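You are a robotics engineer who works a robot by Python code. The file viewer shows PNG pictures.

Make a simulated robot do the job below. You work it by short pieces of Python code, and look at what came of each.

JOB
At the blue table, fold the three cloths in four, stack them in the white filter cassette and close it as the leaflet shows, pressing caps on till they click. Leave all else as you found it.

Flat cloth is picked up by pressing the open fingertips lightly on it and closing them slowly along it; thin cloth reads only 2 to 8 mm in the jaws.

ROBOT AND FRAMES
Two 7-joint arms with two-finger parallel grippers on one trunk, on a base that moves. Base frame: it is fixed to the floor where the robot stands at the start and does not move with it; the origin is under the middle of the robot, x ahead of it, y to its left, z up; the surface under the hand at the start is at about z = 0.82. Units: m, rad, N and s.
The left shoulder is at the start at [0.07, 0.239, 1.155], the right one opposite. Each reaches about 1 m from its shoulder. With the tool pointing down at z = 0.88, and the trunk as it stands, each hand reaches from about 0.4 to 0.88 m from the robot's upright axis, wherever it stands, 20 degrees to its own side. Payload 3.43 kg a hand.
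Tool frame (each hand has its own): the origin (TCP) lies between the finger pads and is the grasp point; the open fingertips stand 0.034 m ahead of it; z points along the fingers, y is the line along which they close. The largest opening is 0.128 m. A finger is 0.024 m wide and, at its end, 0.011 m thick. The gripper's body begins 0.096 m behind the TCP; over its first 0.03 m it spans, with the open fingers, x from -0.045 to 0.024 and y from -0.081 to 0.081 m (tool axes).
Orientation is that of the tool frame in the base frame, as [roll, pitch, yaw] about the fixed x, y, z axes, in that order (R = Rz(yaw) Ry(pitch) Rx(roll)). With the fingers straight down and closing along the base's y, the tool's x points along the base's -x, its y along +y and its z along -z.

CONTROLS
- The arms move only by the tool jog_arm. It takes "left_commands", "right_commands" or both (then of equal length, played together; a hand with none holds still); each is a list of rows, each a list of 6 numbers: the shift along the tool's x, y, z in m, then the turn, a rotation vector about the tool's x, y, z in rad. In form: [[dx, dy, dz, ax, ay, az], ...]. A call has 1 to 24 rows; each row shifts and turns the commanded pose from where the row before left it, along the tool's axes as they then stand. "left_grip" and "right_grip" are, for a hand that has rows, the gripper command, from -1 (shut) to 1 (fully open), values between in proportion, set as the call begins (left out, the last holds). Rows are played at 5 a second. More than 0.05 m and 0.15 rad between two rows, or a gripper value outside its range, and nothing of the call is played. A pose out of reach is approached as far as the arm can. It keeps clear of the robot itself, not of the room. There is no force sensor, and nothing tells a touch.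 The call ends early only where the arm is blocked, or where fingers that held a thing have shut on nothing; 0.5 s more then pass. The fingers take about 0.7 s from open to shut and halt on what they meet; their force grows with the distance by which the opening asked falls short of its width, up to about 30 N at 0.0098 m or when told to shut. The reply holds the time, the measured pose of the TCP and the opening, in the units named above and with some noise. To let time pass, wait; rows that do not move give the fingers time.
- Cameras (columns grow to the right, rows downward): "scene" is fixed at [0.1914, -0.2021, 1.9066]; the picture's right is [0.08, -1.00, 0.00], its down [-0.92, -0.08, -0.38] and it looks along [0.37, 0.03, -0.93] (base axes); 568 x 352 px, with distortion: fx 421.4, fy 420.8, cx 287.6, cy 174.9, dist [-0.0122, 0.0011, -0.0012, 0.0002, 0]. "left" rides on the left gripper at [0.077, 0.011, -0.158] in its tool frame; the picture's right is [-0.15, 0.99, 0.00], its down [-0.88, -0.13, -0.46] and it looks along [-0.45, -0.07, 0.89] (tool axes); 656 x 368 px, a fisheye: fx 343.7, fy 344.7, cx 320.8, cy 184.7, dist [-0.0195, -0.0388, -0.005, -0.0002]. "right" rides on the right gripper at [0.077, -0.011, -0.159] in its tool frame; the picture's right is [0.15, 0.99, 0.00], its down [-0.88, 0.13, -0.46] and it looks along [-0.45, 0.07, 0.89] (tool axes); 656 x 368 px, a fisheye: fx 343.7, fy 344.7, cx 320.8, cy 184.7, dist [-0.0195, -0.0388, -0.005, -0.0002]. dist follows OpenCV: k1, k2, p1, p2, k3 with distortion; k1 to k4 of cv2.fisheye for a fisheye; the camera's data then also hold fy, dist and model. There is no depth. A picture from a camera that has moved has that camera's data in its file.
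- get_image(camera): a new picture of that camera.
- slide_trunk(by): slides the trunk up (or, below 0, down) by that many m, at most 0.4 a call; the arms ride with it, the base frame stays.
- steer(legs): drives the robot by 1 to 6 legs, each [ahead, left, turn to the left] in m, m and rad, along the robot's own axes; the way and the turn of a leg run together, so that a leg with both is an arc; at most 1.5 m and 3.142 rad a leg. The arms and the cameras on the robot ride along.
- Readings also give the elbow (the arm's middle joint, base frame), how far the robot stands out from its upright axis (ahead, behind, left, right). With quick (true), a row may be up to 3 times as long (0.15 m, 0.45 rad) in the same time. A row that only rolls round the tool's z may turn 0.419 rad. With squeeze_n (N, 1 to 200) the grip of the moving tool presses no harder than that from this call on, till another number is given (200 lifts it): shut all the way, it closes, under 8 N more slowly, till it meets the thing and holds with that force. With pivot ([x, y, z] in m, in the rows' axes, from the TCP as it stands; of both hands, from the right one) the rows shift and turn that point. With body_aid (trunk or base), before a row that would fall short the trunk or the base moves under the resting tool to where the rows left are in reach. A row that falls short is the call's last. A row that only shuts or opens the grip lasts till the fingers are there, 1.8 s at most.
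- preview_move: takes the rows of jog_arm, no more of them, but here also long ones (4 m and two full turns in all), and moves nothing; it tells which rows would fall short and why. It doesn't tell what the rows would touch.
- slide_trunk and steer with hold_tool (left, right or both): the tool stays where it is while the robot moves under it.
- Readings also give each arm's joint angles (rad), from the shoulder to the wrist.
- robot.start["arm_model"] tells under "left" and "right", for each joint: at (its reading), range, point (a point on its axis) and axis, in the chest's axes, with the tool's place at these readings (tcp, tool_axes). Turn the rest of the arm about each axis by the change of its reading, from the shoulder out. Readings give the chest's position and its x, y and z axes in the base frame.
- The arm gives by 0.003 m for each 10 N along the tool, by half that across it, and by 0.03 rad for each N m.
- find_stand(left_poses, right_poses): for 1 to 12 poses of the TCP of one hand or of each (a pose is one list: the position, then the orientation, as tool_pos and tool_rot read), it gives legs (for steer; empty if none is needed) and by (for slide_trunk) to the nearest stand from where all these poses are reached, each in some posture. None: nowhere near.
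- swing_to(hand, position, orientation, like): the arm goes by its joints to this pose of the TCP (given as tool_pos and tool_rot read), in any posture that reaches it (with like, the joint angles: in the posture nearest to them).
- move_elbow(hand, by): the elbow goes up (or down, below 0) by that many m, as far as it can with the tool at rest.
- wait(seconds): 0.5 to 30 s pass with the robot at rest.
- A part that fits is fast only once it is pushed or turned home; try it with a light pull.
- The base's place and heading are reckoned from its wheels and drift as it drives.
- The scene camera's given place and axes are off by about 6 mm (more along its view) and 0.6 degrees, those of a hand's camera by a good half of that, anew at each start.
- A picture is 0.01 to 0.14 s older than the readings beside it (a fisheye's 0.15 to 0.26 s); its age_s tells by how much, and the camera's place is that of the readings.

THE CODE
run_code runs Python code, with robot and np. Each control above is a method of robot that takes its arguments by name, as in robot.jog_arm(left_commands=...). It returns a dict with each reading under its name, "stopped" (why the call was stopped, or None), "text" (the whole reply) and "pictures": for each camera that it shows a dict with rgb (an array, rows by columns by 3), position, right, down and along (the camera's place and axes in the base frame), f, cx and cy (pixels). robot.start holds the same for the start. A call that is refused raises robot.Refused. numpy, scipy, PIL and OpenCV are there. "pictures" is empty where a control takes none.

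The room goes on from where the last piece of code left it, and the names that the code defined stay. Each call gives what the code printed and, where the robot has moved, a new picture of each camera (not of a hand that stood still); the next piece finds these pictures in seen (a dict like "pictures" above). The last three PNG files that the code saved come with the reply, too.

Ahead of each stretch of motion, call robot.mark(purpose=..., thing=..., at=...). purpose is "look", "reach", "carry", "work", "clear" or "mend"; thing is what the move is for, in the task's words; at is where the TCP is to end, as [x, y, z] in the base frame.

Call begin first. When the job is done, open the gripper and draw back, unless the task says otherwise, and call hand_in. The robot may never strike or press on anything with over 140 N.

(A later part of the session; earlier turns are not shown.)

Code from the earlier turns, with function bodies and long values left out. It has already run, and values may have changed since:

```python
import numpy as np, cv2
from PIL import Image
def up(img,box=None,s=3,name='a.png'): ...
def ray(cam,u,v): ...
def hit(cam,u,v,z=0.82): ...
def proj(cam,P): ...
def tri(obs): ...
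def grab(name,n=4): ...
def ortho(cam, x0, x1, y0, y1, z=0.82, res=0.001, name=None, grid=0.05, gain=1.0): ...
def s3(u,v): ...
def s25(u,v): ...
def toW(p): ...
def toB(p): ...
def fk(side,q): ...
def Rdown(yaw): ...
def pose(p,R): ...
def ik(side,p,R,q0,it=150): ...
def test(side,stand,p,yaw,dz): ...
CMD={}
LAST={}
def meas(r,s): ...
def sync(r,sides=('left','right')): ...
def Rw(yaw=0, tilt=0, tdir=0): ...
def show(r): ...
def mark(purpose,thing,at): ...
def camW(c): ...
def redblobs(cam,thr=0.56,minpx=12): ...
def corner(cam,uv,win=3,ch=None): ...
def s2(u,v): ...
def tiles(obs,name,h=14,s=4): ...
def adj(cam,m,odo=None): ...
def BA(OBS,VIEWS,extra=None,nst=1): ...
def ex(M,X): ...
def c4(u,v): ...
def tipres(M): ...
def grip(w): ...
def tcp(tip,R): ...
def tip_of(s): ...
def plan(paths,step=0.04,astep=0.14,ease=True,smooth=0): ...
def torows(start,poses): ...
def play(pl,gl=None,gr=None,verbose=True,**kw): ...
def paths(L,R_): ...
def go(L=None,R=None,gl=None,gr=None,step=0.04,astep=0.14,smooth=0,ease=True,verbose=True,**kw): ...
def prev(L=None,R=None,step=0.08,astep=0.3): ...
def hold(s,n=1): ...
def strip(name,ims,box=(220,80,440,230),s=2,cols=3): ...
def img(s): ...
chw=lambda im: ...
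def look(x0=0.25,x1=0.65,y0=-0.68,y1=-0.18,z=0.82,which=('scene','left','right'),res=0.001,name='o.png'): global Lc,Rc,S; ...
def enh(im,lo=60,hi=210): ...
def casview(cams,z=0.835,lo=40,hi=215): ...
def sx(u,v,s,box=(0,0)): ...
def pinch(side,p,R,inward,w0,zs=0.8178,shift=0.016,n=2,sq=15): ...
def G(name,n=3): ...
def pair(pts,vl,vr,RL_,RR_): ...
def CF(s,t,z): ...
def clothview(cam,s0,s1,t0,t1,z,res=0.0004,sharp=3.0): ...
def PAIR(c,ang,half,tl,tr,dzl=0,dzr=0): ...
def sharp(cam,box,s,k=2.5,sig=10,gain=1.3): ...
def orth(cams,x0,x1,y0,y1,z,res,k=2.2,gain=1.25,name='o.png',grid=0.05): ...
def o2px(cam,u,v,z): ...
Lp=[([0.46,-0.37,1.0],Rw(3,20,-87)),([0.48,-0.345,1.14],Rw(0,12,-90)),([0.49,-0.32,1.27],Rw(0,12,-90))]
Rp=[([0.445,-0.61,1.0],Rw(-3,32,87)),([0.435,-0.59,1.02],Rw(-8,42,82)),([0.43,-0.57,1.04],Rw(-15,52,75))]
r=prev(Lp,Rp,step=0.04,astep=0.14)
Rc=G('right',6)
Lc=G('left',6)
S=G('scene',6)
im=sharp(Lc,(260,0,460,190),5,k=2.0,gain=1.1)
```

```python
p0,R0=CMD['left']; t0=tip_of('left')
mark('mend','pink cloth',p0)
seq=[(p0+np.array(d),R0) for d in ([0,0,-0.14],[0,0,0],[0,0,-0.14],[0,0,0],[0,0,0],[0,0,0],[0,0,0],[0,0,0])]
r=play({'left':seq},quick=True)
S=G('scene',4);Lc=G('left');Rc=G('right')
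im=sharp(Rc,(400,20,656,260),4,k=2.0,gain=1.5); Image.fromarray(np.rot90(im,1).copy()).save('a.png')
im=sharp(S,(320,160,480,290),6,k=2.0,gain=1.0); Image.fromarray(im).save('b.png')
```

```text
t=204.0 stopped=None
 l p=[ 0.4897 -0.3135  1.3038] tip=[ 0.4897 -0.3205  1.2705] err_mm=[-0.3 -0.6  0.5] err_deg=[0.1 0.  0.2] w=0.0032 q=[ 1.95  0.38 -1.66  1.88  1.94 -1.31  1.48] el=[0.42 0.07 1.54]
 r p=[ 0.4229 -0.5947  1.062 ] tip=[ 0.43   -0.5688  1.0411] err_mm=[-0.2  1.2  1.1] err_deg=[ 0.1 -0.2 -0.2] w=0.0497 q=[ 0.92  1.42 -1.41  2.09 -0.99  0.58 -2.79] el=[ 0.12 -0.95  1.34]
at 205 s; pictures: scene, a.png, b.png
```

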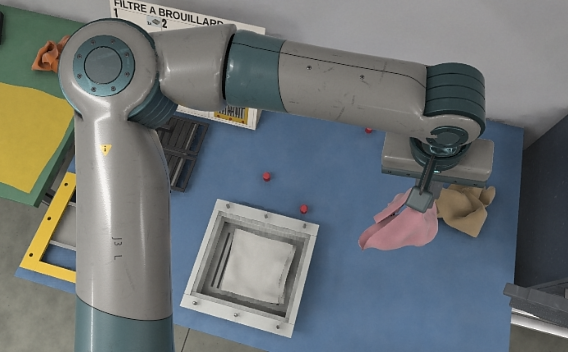

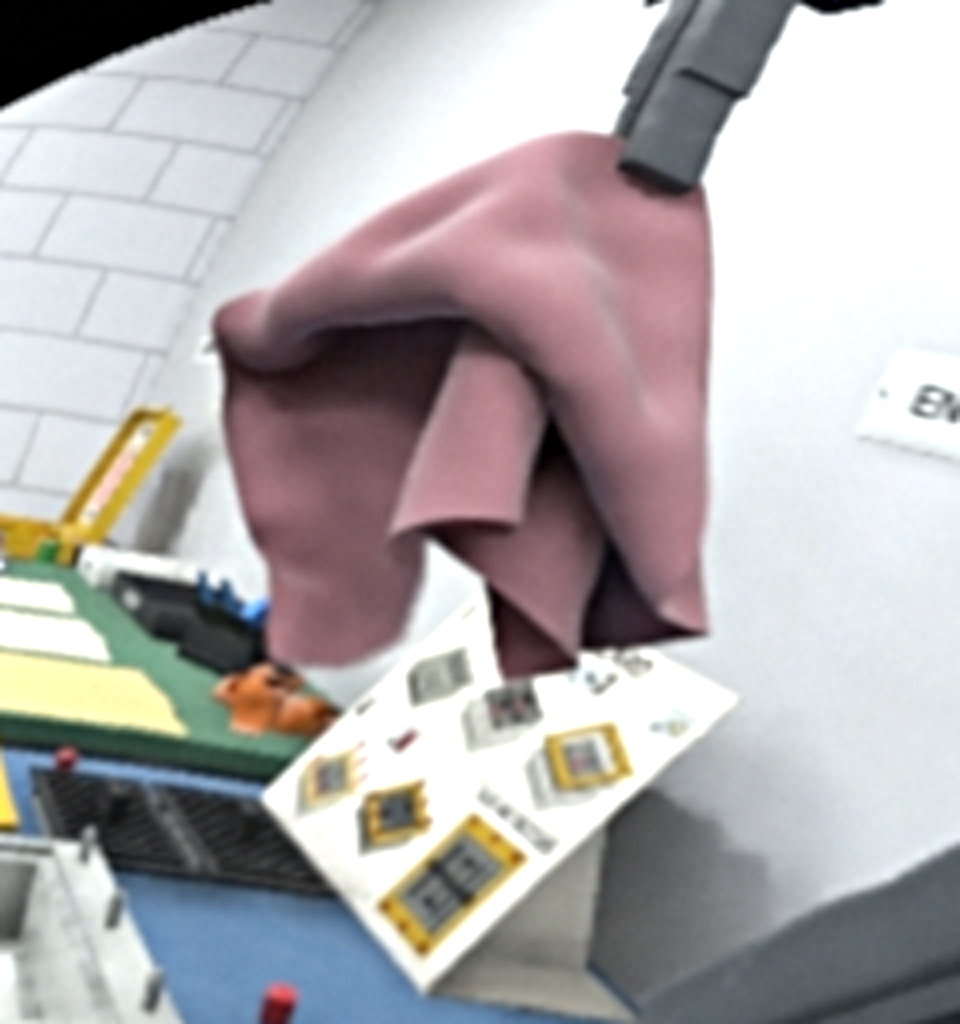

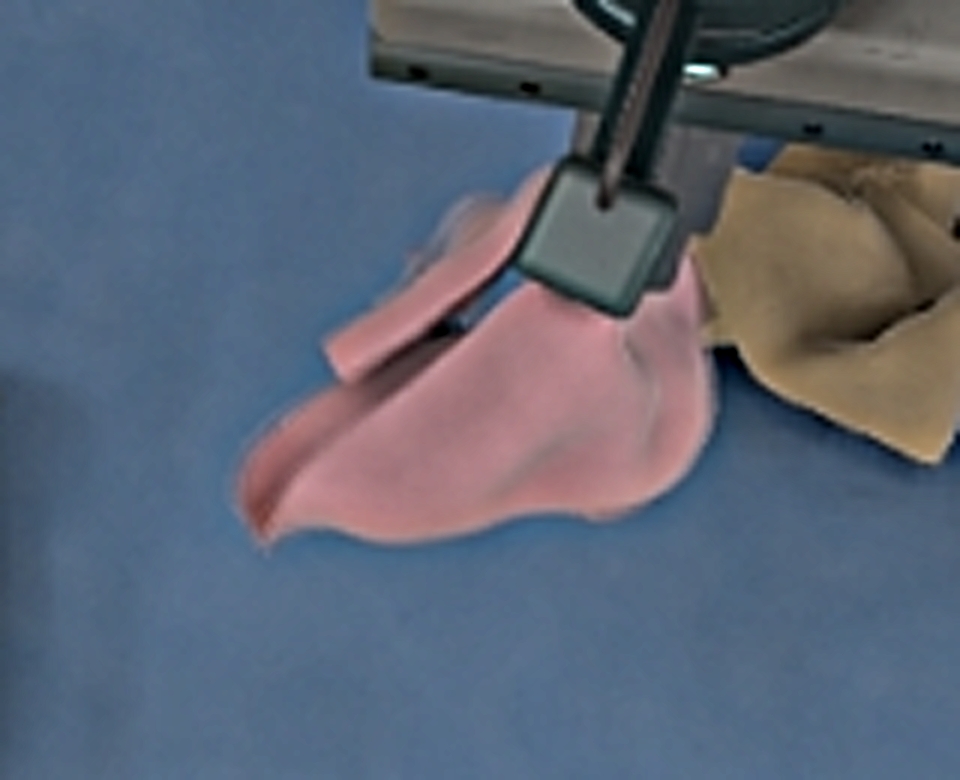

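```python
def ra(x,y,box=(400,20,656,260),s=4):
    Wd=(box[2]-box[0])*s
    return box[0]+(Wd-1-y+0.5)/s-0.5, box[1]+(x+0.5)/s-0.5
R1=Rc;S1=S;L1=Lc
pts=dict(A=(705,632),B=(578,660),C=(520,522),D=(392,530),E=(503,675),P=(215,325),Lb=(330,665),H=(660,180))
for k,(x,y) in pts.items():
    o,d=ray(R1,*ra(x,y))
    print(k,[np.round(o+d*(v-o[1])/d[1],3) for v in (-0.36,-0.32,-0.28)])
print(tri([(R1,*ra(215,325)),(S1,320+265/6,160+545/6)]))
up(Lc['rgb'],(200,0,520,220),4,'c.png')
r=prev(None,[([0.455,-0.47,1.09],Rw(-100,70,80))])
```

```text
A [array([ 0.555, -0.36 ,  1.135]), array([ 0.583, -0.32 ,  1.133]), array([ 0.611, -0.28 ,  1.132])]
B [array([ 0.519, -0.36 ,  1.114]), array([ 0.543, -0.32 ,  1.11 ]), array([ 0.567, -0.28 ,  1.106])]
C [array([ 0.485, -0.36 ,  1.147]), array([ 0.505, -0.32 ,  1.147]), array([ 0.524, -0.28 ,  1.147])]
D [array([ 0.451, -0.36 ,  1.135]), array([ 0.467, -0.32 ,  1.133]), array([ 0.483, -0.28 ,  1.131])]
E [array([ 0.498, -0.36 ,  1.104]), array([ 0.52 , -0.32 ,  1.099]), array([ 0.541, -0.28 ,  1.093])]
P [array([ 0.384, -0.36 ,  1.176]), array([ 0.393, -0.32 ,  1.18 ]), array([ 0.401, -0.28 ,  1.183])]
Lb [array([ 0.449, -0.36 ,  1.095]), array([ 0.464, -0.32 ,  1.088]), array([ 0.48 , -0.28 ,  1.082])]
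H [array([ 0.476, -0.36 ,  1.26 ]), array([ 0.495, -0.32 ,  1.273]), array([ 0.514, -0.28 ,  1.286])]
(array([ 0.4060338 , -0.25392865,  1.18503067]), [0.0001, 0.0001])
every row is in reach
at 207 s; pictures: scene, c.png
```

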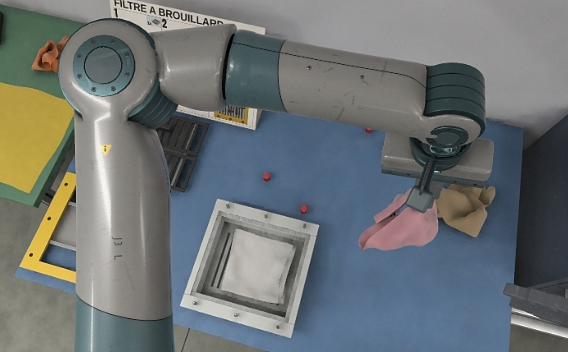

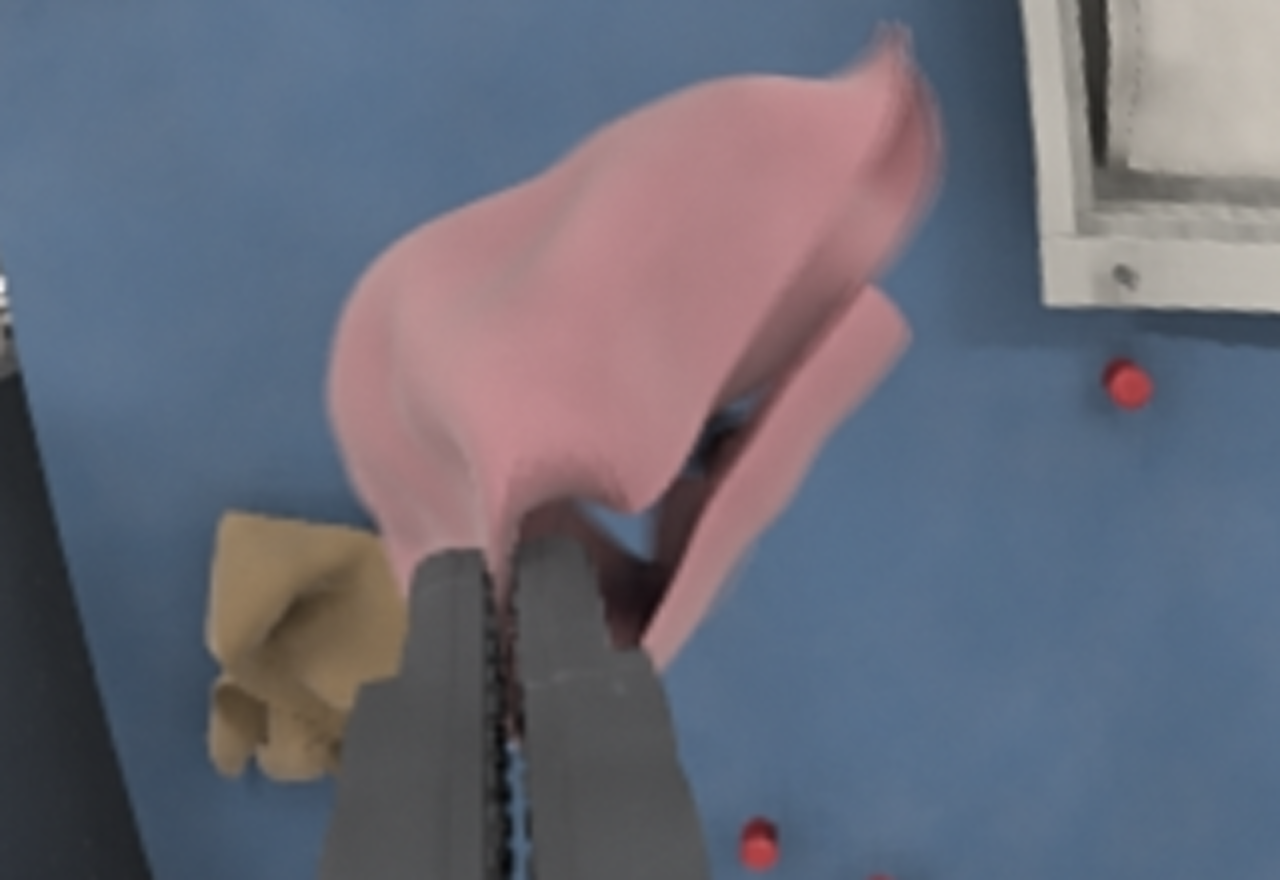

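```python
Rr=Rw(-105,88,75); pr=[0.468,-0.45,1.115]
r=prev(None,[(pr,Rr)])
if 'short' not in r['text']:
    mark('reach','pink cloth',tcp(pr,Rr))
    go(None,[(pr,Rr)],None,0.045)
    S=G('scene',3);Lc=G('left');Rc=G('right')
    Image.fromarray(sharp(Rc,(170,0,490,230),4,k=2.0,gain=1.4)).save('a.png')
```

```text
every row is in reach
t=210.5 stopped=None
 l p=[ 0.4891 -0.3132  1.3039] tip=[ 0.4891 -0.3202  1.2706] err_mm=[-0.9 -0.3  0.6] err_deg=[0.1 0.  0.2] w=0.0032 q=[ 1.95  0.38 -1.66  1.88  1.94 -1.31  1.48] el=[0.42 0.07 1.54]
 r p=[ 0.4583 -0.4814  1.1174] tip=[ 0.4671 -0.4486  1.1162] err_mm=[-0.9  1.4  1.2] err_deg=[-0.1 -0.2 -0.1] w=0.0448 q=[ 0.74  1.2  -1.33  1.99  0.07  0.55 -2.25] el=[ 0.17 -0.92  1.26]
at 210 s; pictures: scene, right, a.png
```

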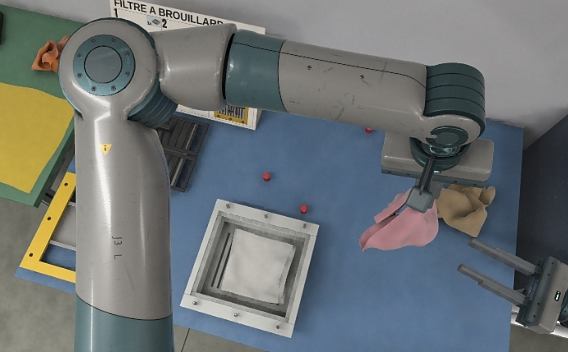

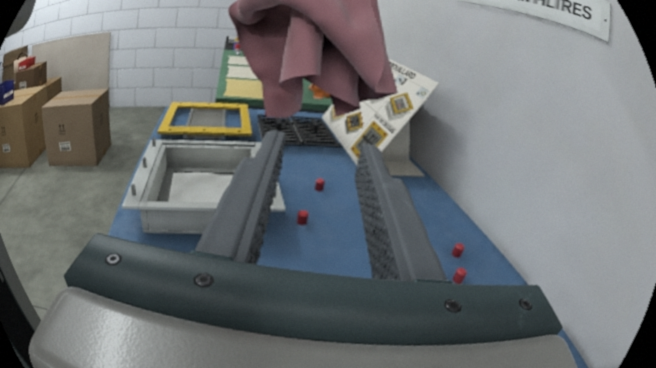

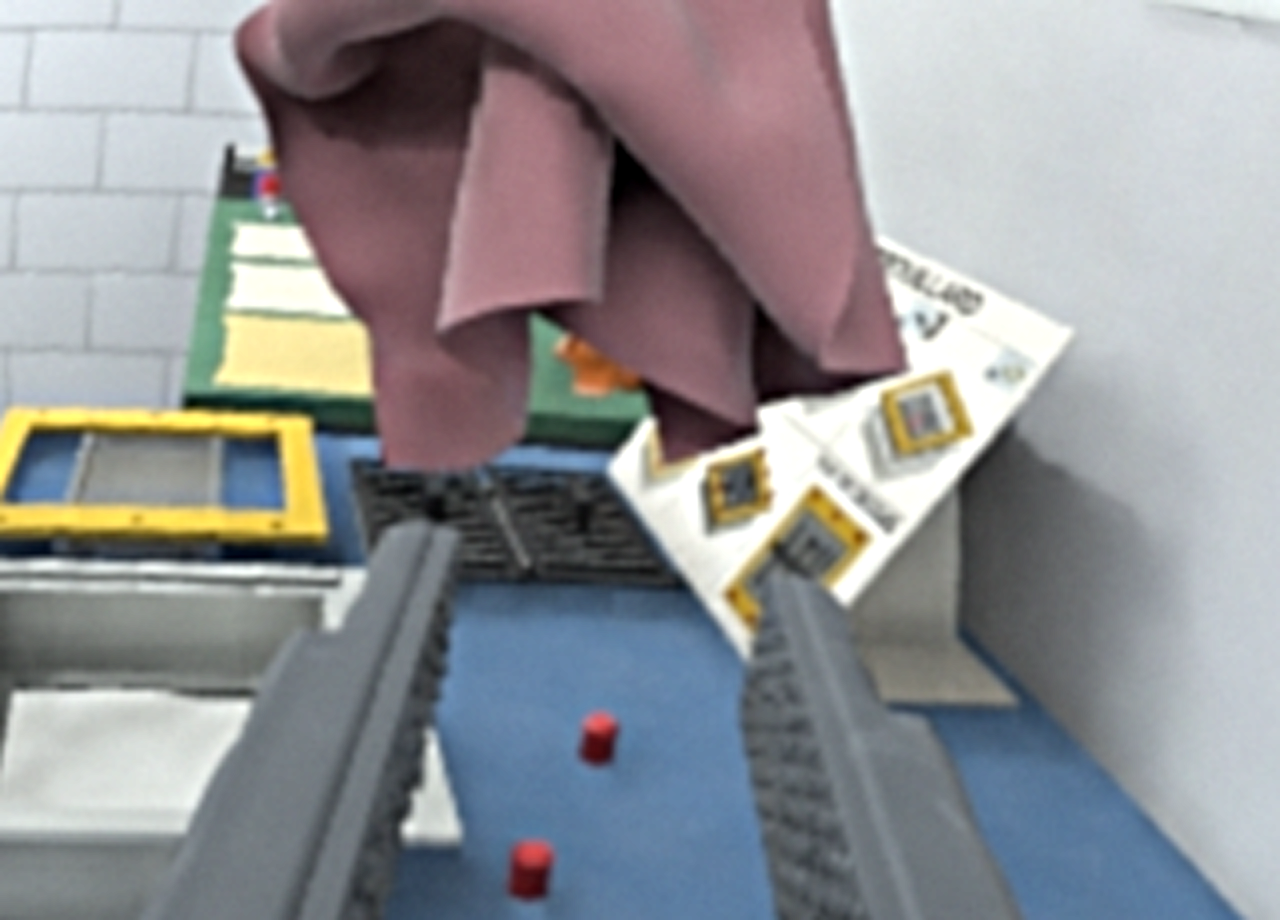

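```python
R2=Rc
def rb(x,y,box=(170,0),s=4): return box[0]+(x+.5)/s-.5, box[1]+(y+.5)/s-.5
p2=dict(A=(905,370),B=(755,428),C=(600,298),D=(438,332),E=(665,460),P=(235,42),Lb=(450,468))
for k in p2: 
    p,e=tri([(R1,*ra(*pts[k])),(R2,*rb(*p2[k]))]); print(k,np.round(p,3),e)
print(tri([(R1,*ra(665,603)),(R2,*rb(820,358))]))
print(tri([(R1,*ra(272,660)),(R2,*rb(385,465))]))
Rc=G('right',5);Lc=G('left',5)
Image.fromarray(sharp(Rc,(215,0,415,130),6,k=2.2,gain=1.7)).save('a.png')
Image.fromarray(sharp(Lc,(260,0,460,190),5,k=2.2,gain=1.1)).save('c.png')
```

```text
A [ 0.566 -0.343  1.135] [0.0009, 0.0009]
B [ 0.538 -0.327  1.111] [0.0009, 0.0009]
C [ 0.482 -0.365  1.147] [0.0002, 0.0002]
D [ 0.453 -0.355  1.135] [0.0007, 0.0007]
E [ 0.518 -0.321  1.099] [0.001, 0.001]
P [ 0.406 -0.25   1.187] [0.0023, 0.0023]
Lb [ 0.469 -0.304  1.087] [0.0019, 0.0019]
(array([ 0.53174742, -0.36737714,  1.13973146]), [0.0012, 0.0012])
(array([ 0.45422032, -0.29318005,  1.08353065]), [0.0021, 0.0021])
at 210 s; pictures: a.png, c.png
```

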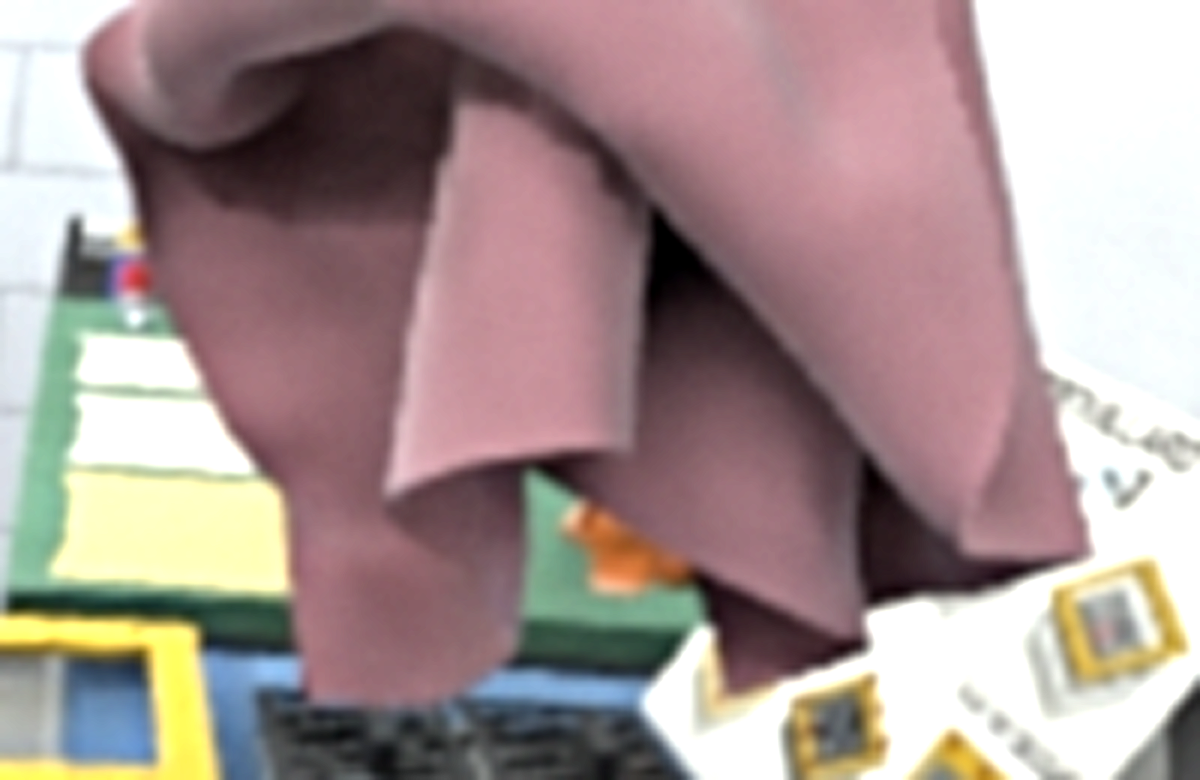

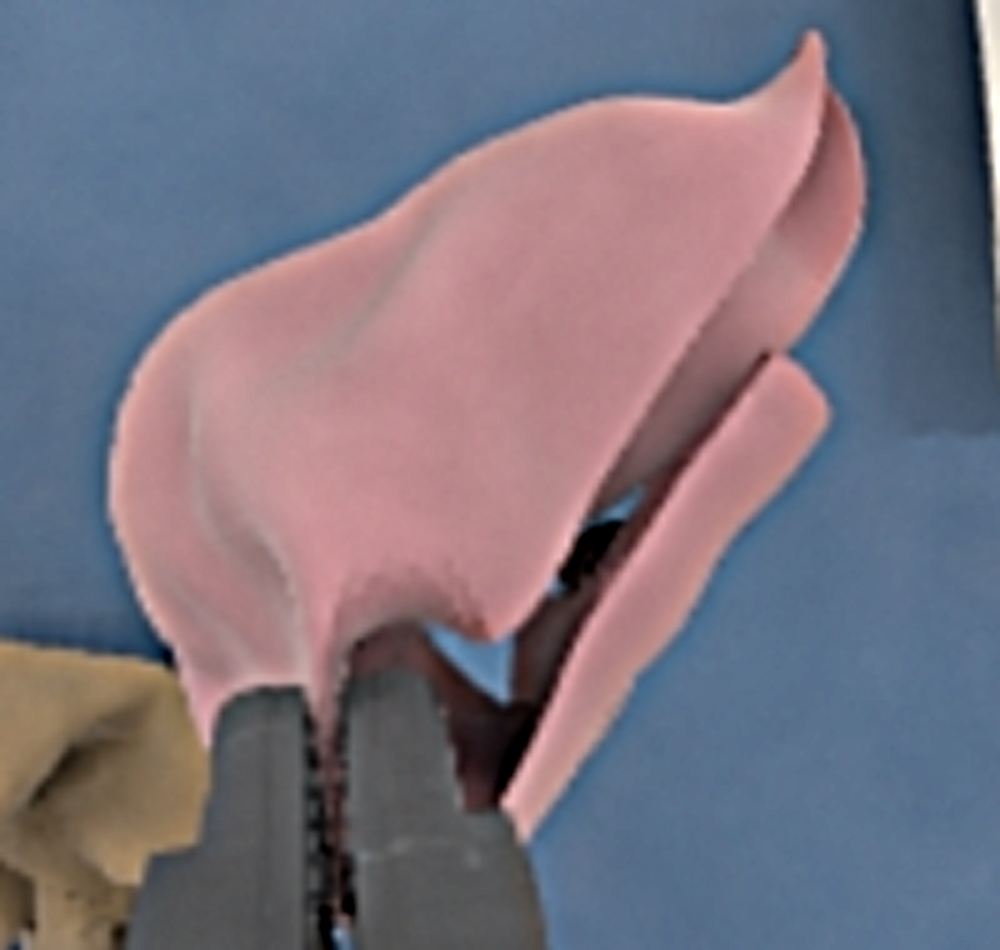

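```python
Rr=Rw(-105,88,75); d=Rr[:,2]
pg=np.array([0.4715,-0.341,1.156])
mark('reach','pink cloth',tcp(pg,Rr))
go(None,[(pg-d*0.05,Rr),(pg,Rr)],None,0.054,step=[0.03,0.018])
i1=img('right')
play({'right':hold('right',1)},None,0.0,squeeze_n=15)
i2=img('right')
pr=np.array([0.46,-0.44,1.15]); Rr2=Rw(-100,70,80)
mark('mend','pink cloth',tcp(pr,Rr2))
go([([0.485,-0.29,1.26],Rw(0,25,-90))],[(pr,Rr2)],step=0.02)
S=G('scene',3);Lc=G('left');Rc=G('right')
Image.fromarray(np.hstack([i1[0:200,180:480],i2[0:200,180:480]])).resize((1200,400)).save('a.png')
up(Lc['rgb'],(130,0,530,230),3,'b.png'); up(Rc['rgb'],(130,0,530,230),3,'c.png')
print(np.linalg.norm(tip_of('left')-tip_of('right')))
```

```text
t=212.4 stopped=None
 l p=[ 0.4889 -0.3134  1.3041] tip=[ 0.489  -0.3204  1.2708] err_mm=[-1.1 -0.4  0.8] err_deg=[0.1 0.  0.2] w=0.0032 q=[ 1.95  0.37 -1.66  1.88  1.94 -1.31  1.48] el=[0.42 0.07 1.54]
 r p=[ 0.4619 -0.3724  1.1592] tip=[ 0.4707 -0.3395  1.158 ] err_mm=[-0.8  1.5  2. ] err_deg=[-0.  -0.1 -0.1] w=0.0539 q=[ 0.84  1.03 -1.36  2.15 -0.01  0.21 -2.13] el=[ 0.23 -0.88  1.24]
t=215.3 stopped=None
 l p=[ 0.4891 -0.3132  1.3041] tip=[ 0.4891 -0.3202  1.2708] err_mm=[-0.9 -0.3  0.8] err_deg=[0.1 0.  0.2] w=0.0032 q=[ 1.95  0.37 -1.66  1.88  1.94 -1.31  1.48] el=[0.42 0.07 1.54]
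 r p=[ 0.4615 -0.3725  1.1589] tip=[ 0.4704 -0.3397  1.1579] err_mm=[-1.2  1.3  1.7] err_deg=[ 0.3 -0.1 -0.1] w=0.0021 q=[ 0.83  1.03 -1.35  2.15 -0.01  0.22 -2.13] el=[ 0.23 -0.89  1.23]
t=218.0 stopped=None
 l p=[ 0.4842 -0.2752  1.2919] tip=[ 0.4841 -0.2896  1.2611] err_mm=[-0.8  0.4  1.1] err_deg=[-0.1  0.2  0.1] w=0.0024 q=[ 1.85  0.59 -1.61  2.02  1.9  -1.14  1.42] el=[0.4  0.16 1.5 ]
 r p=[ 0.4532 -0.47    1.1633] tip=[ 0.4589 -0.4386  1.1517] err_mm=[-1.2  1.4  1.7] err_deg=[-0.  -0.1 -0.2] w=0.0021 q=[ 1.54  1.23 -2.    2.15 -0.29  0.39 -1.71] el=[ 0.21 -0.93  1.38]
0.18768324379123466
at 219 s; pictures: scene, right, left, a.png, b.png, c.png
```

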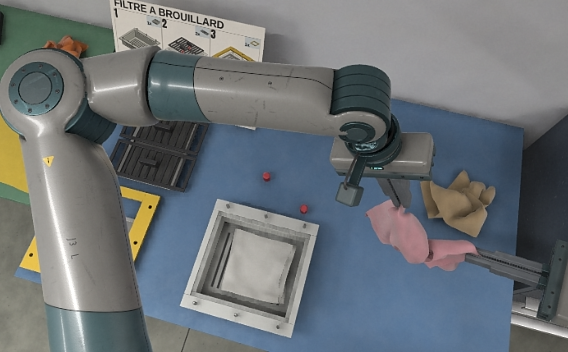

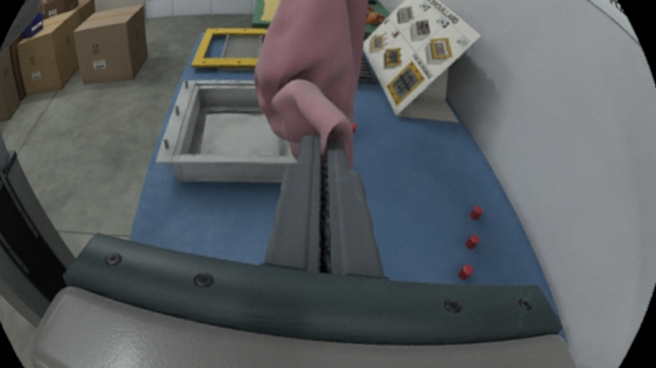

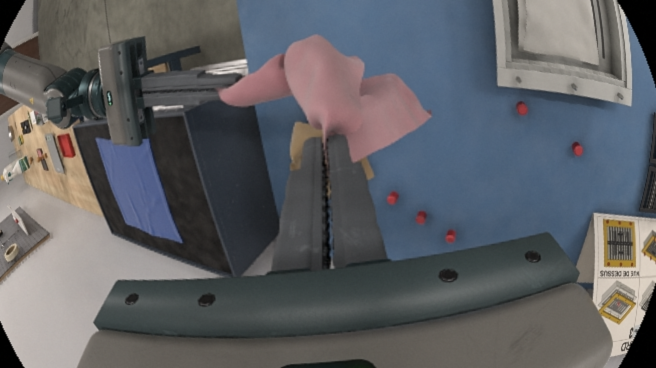

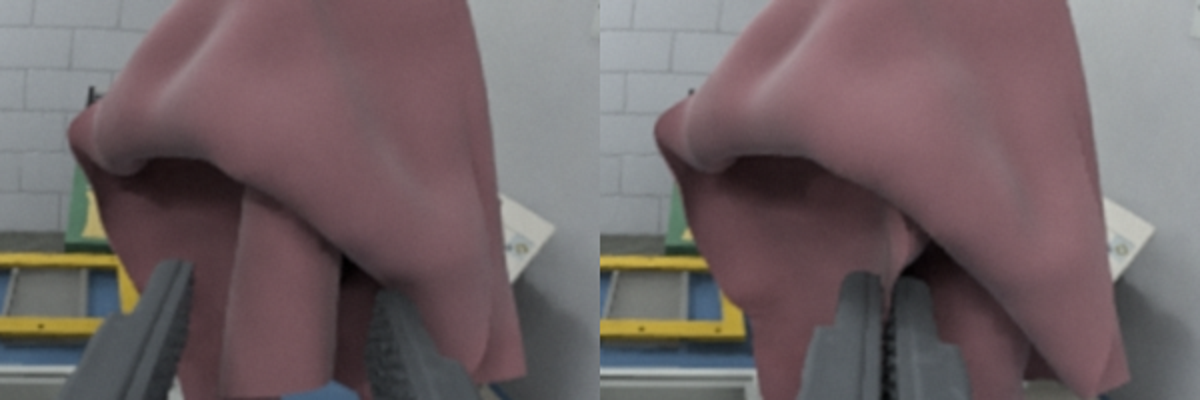

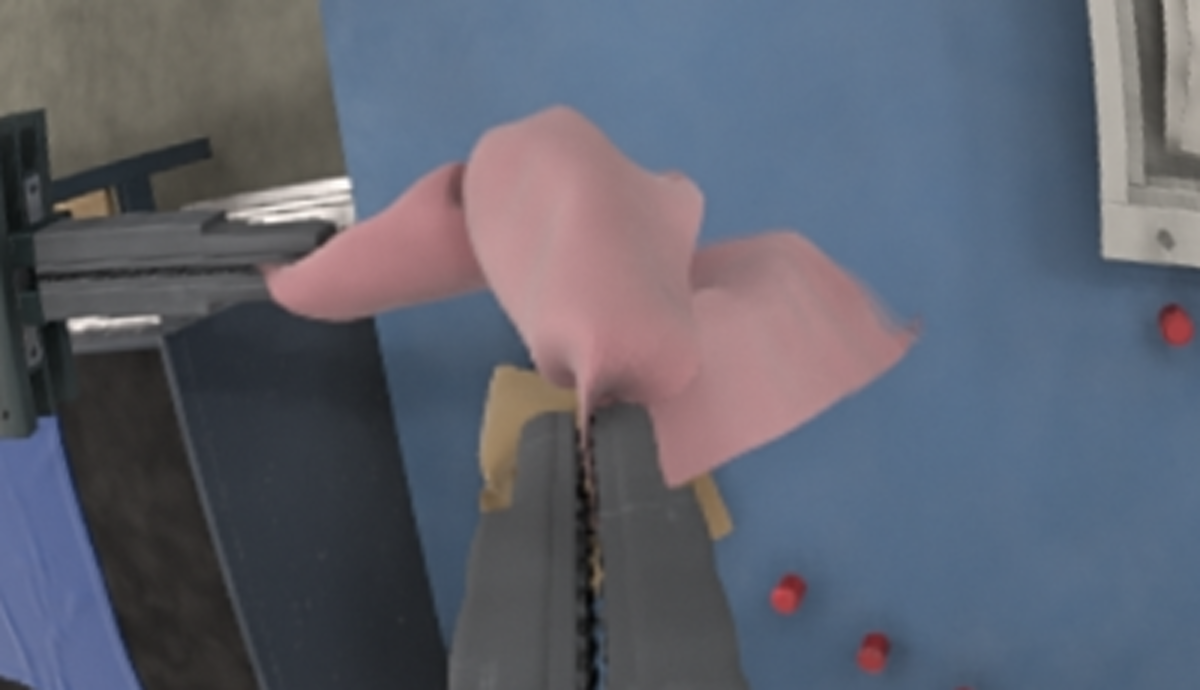

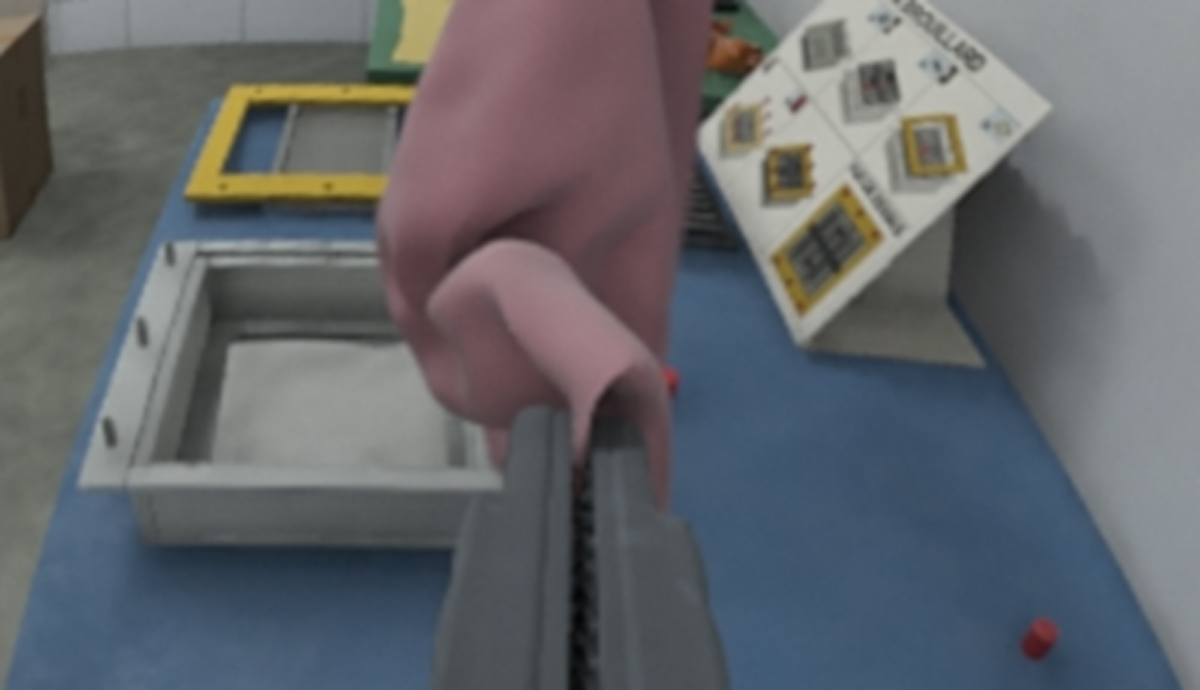

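```python
S=G('scene',6);Lc=G('left',5);Rc=G('right',5)
Image.fromarray(sharp(S,(355,185,495,285),8,k=2.2,gain=1.0)).save('a.png')
Image.fromarray(sharp(Lc,(200,20,450,180),5,k=2.5,gain=1.1)).save('b.png')
Image.fromarray(sharp(Rc,(230,0,400,190),5,k=2.5,gain=1.5)).save('c.png')
```

```text
at 220 s; pictures: a.png, b.png, c.png
```

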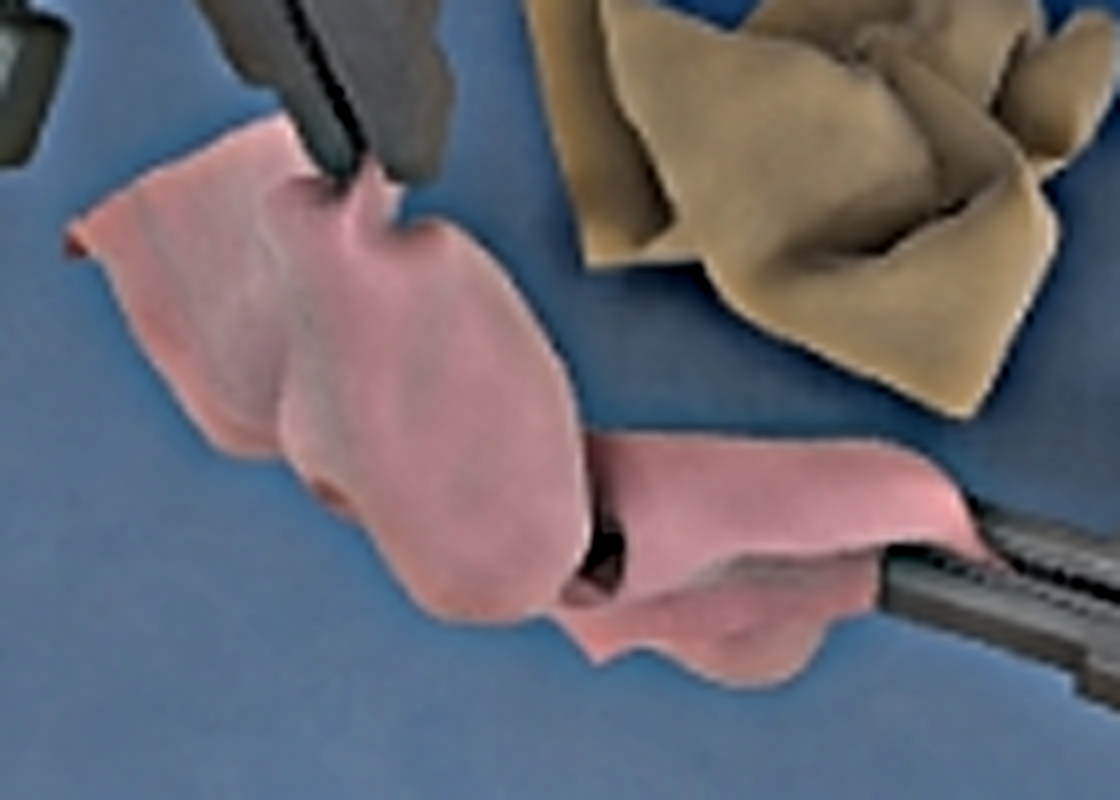

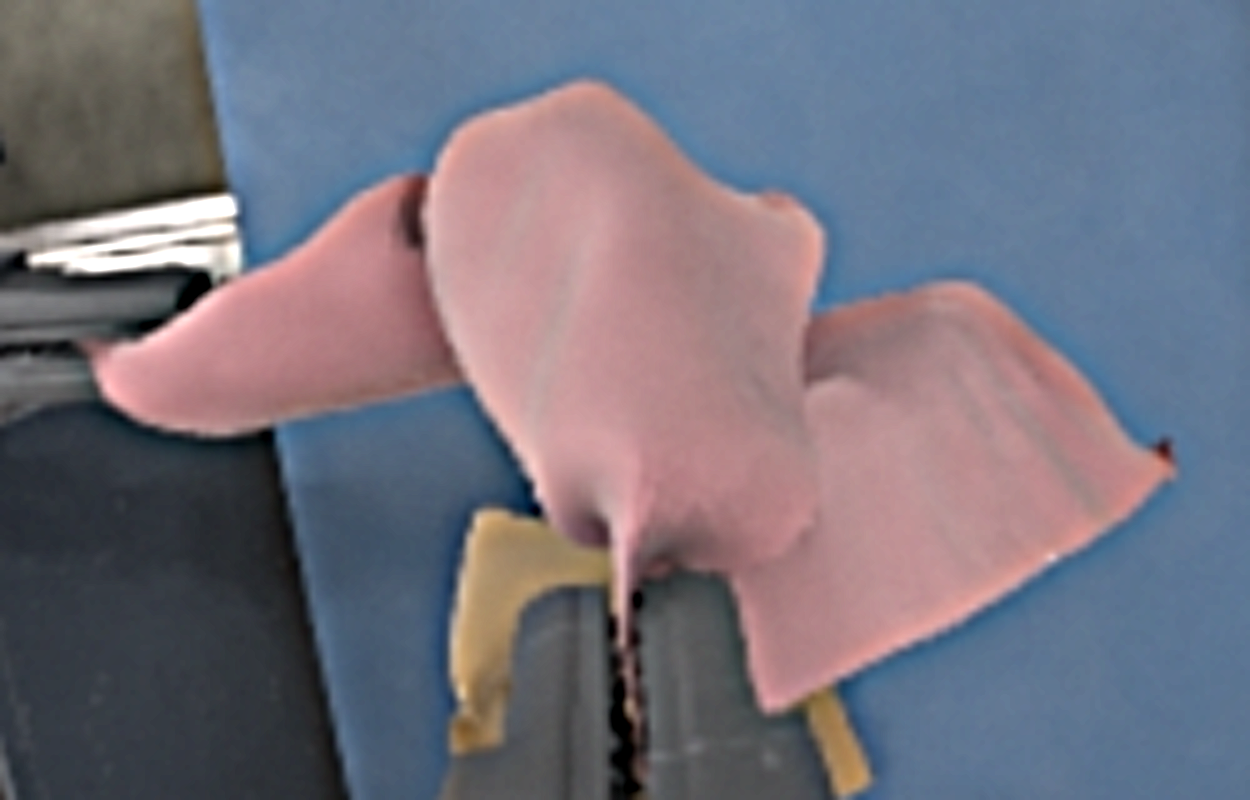

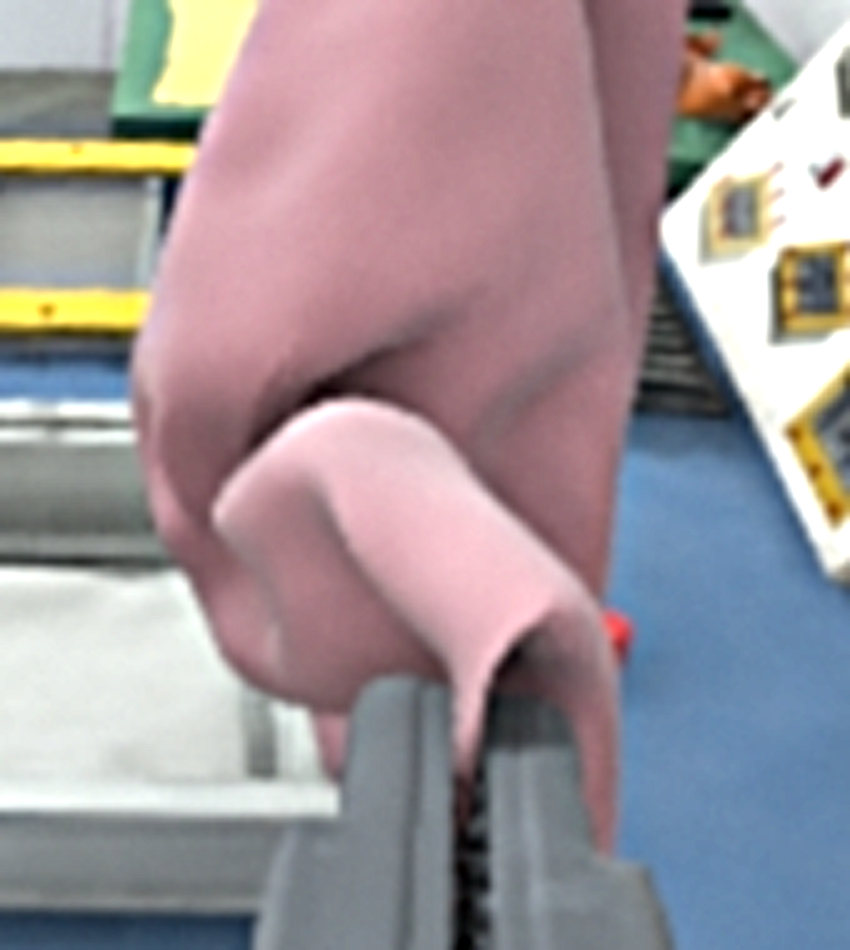

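```python
pl_=np.array([0.48,-0.255,1.235]); pr=np.array([0.46,-0.50,1.19]); Rr2=Rw(-100,65,80)
mark('mend','pink cloth',tcp(pr,Rr2))
go([(pl_,Rw(0,35,-90))],[(pr,Rr2)],step=0.012)
print(np.linalg.norm(tip_of('left')-tip_of('right')))
S=G('scene',4);Lc=G('left',3);Rc=G('right',3)
Image.fromarray(sharp(S,(335,175,555,305),5,k=2.2,gain=1.0)).save('a.png')
Image.fromarray(sharp(Lc,(150,0,480,200),3.5,k=2.5,gain=1.1)).save('b.png')
Image.fromarray(sharp(Rc,(200,0,440,210),4,k=2.5,gain=1.5)).save('c.png')
```

```text
t=222.9 stopped=None
 l p=[ 0.4788 -0.2348  1.2636] tip=[ 0.4787 -0.2543  1.2357] err_mm=[-1.2  0.7  0.7] err_deg=[0.  0.1 0.1] w=0.0024 q=[ 1.72  0.78 -1.58  2.11  1.87 -1.01  1.3 ] el=[0.37 0.22 1.44]
 r p=[ 0.4538 -0.5291  1.2057] tip=[ 0.4592 -0.4988  1.1914] err_mm=[-0.9  1.2  1.3] err_deg=[ 0.1 -0.2 -0. ] w=0.0021 q=[ 1.79  1.34 -2.09  2.13 -0.49  0.58 -1.44] el=[ 0.16 -0.95  1.41]
0.24989997999199604
at 223 s; pictures: scene, right, left, a.png, b.png, c.png
```

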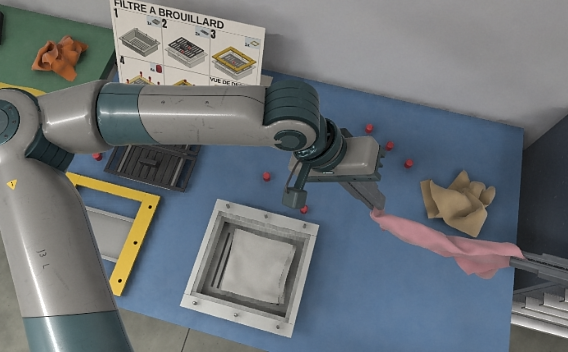

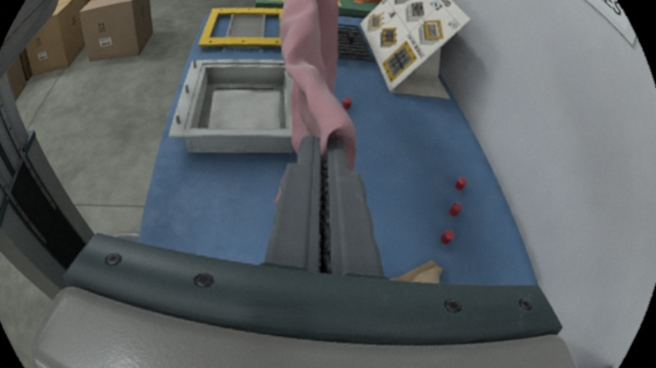

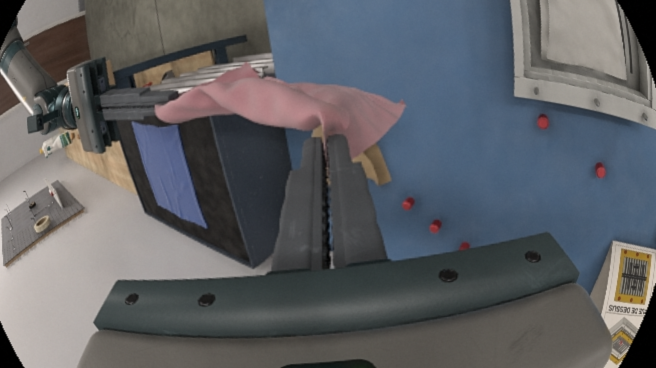

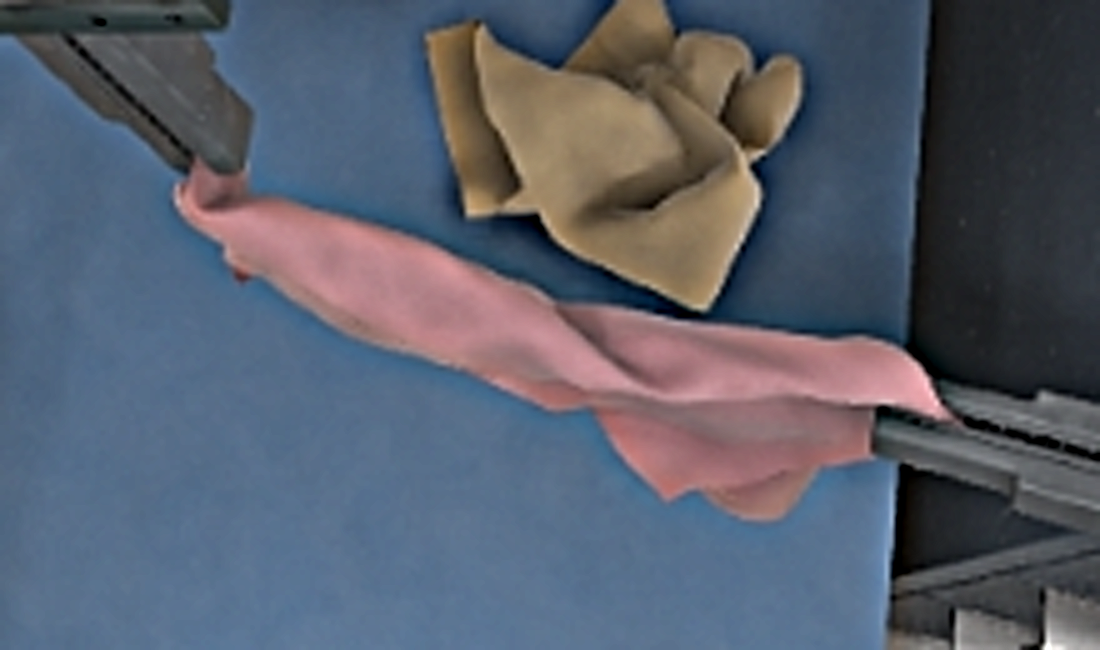

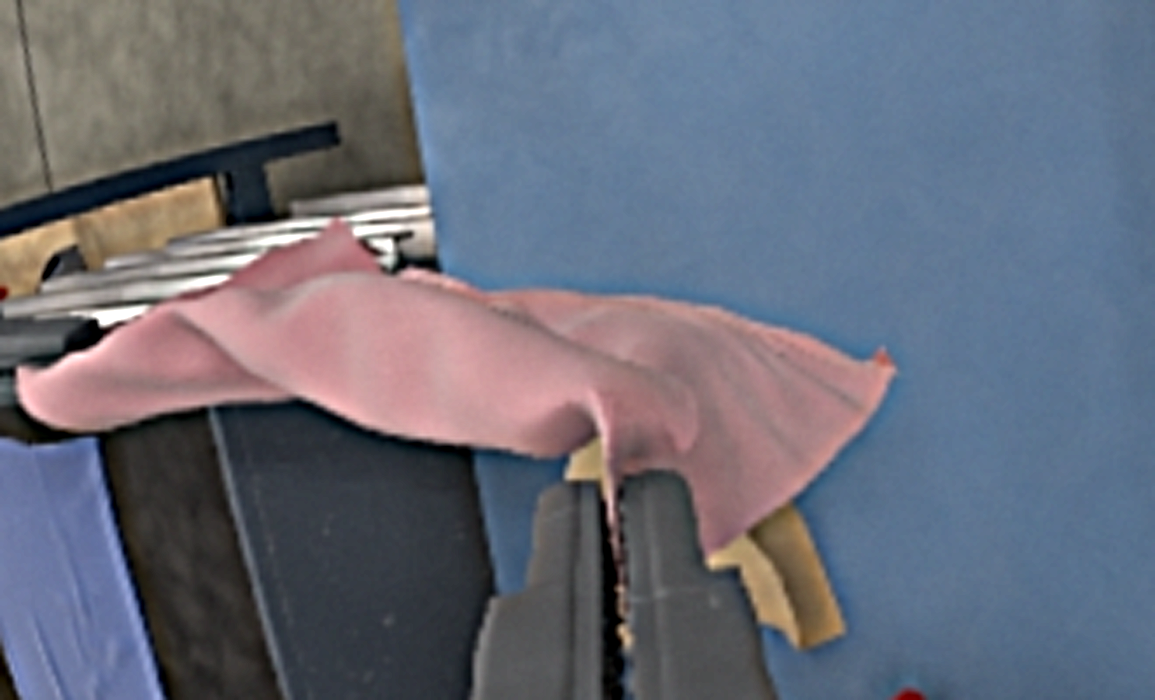

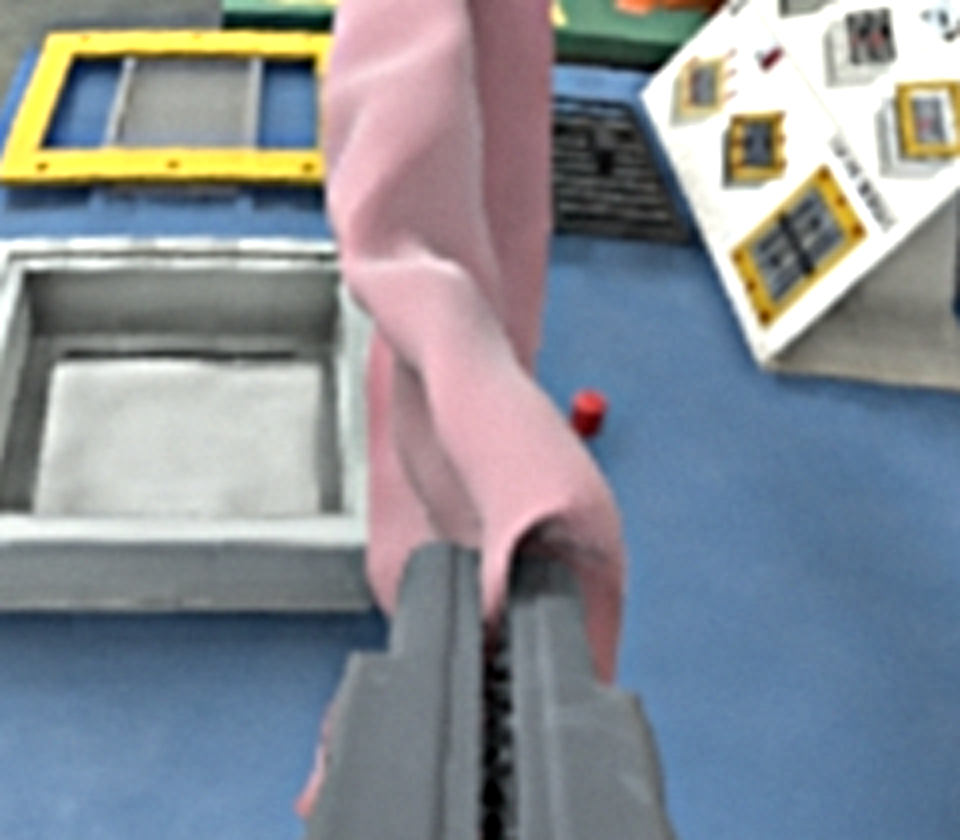

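```python
def px(x,y,box,s): return box[0]+(x+.5)/s-.5, box[1]+(y+.5)/s-.5
print('P',tri([(Lc,*px(885,355,(150,0),3.5)),(S,*px(243,278,(335,175),5))]))
print('c',tri([(Lc,*px(338,220,(150,0),3.5)),(S,*px(672,498,(335,175),5))]))
print('c',tri([(Rc,*px(300,810,(200,0),4)),(S,*px(672,498,(335,175),5))]))
print('c',tri([(Rc,*px(300,810,(200,0),4)),(Lc,*px(338,220,(150,0),3.5))]))
Lc=G('left',8)
Image.fromarray(sharp(Lc,(310,70,430,170),10,k=2.5,gain=1.1,sig=6)).save('b.png')
```

```text
P (array([ 0.5147346 , -0.31172476,  0.98087797]), [0.0002, 0.0002])
c (array([ 0.43634374, -0.4687045 ,  1.0925031 ]), [0.0001, 0.0001])
c (array([ 0.43514563, -0.46749525,  1.09576296]), [0.0003, 0.0003])
c (array([ 0.4355873 , -0.46658955,  1.094413  ]), [0.0006, 0.0006])
at 223 s; pictures: b.png
```

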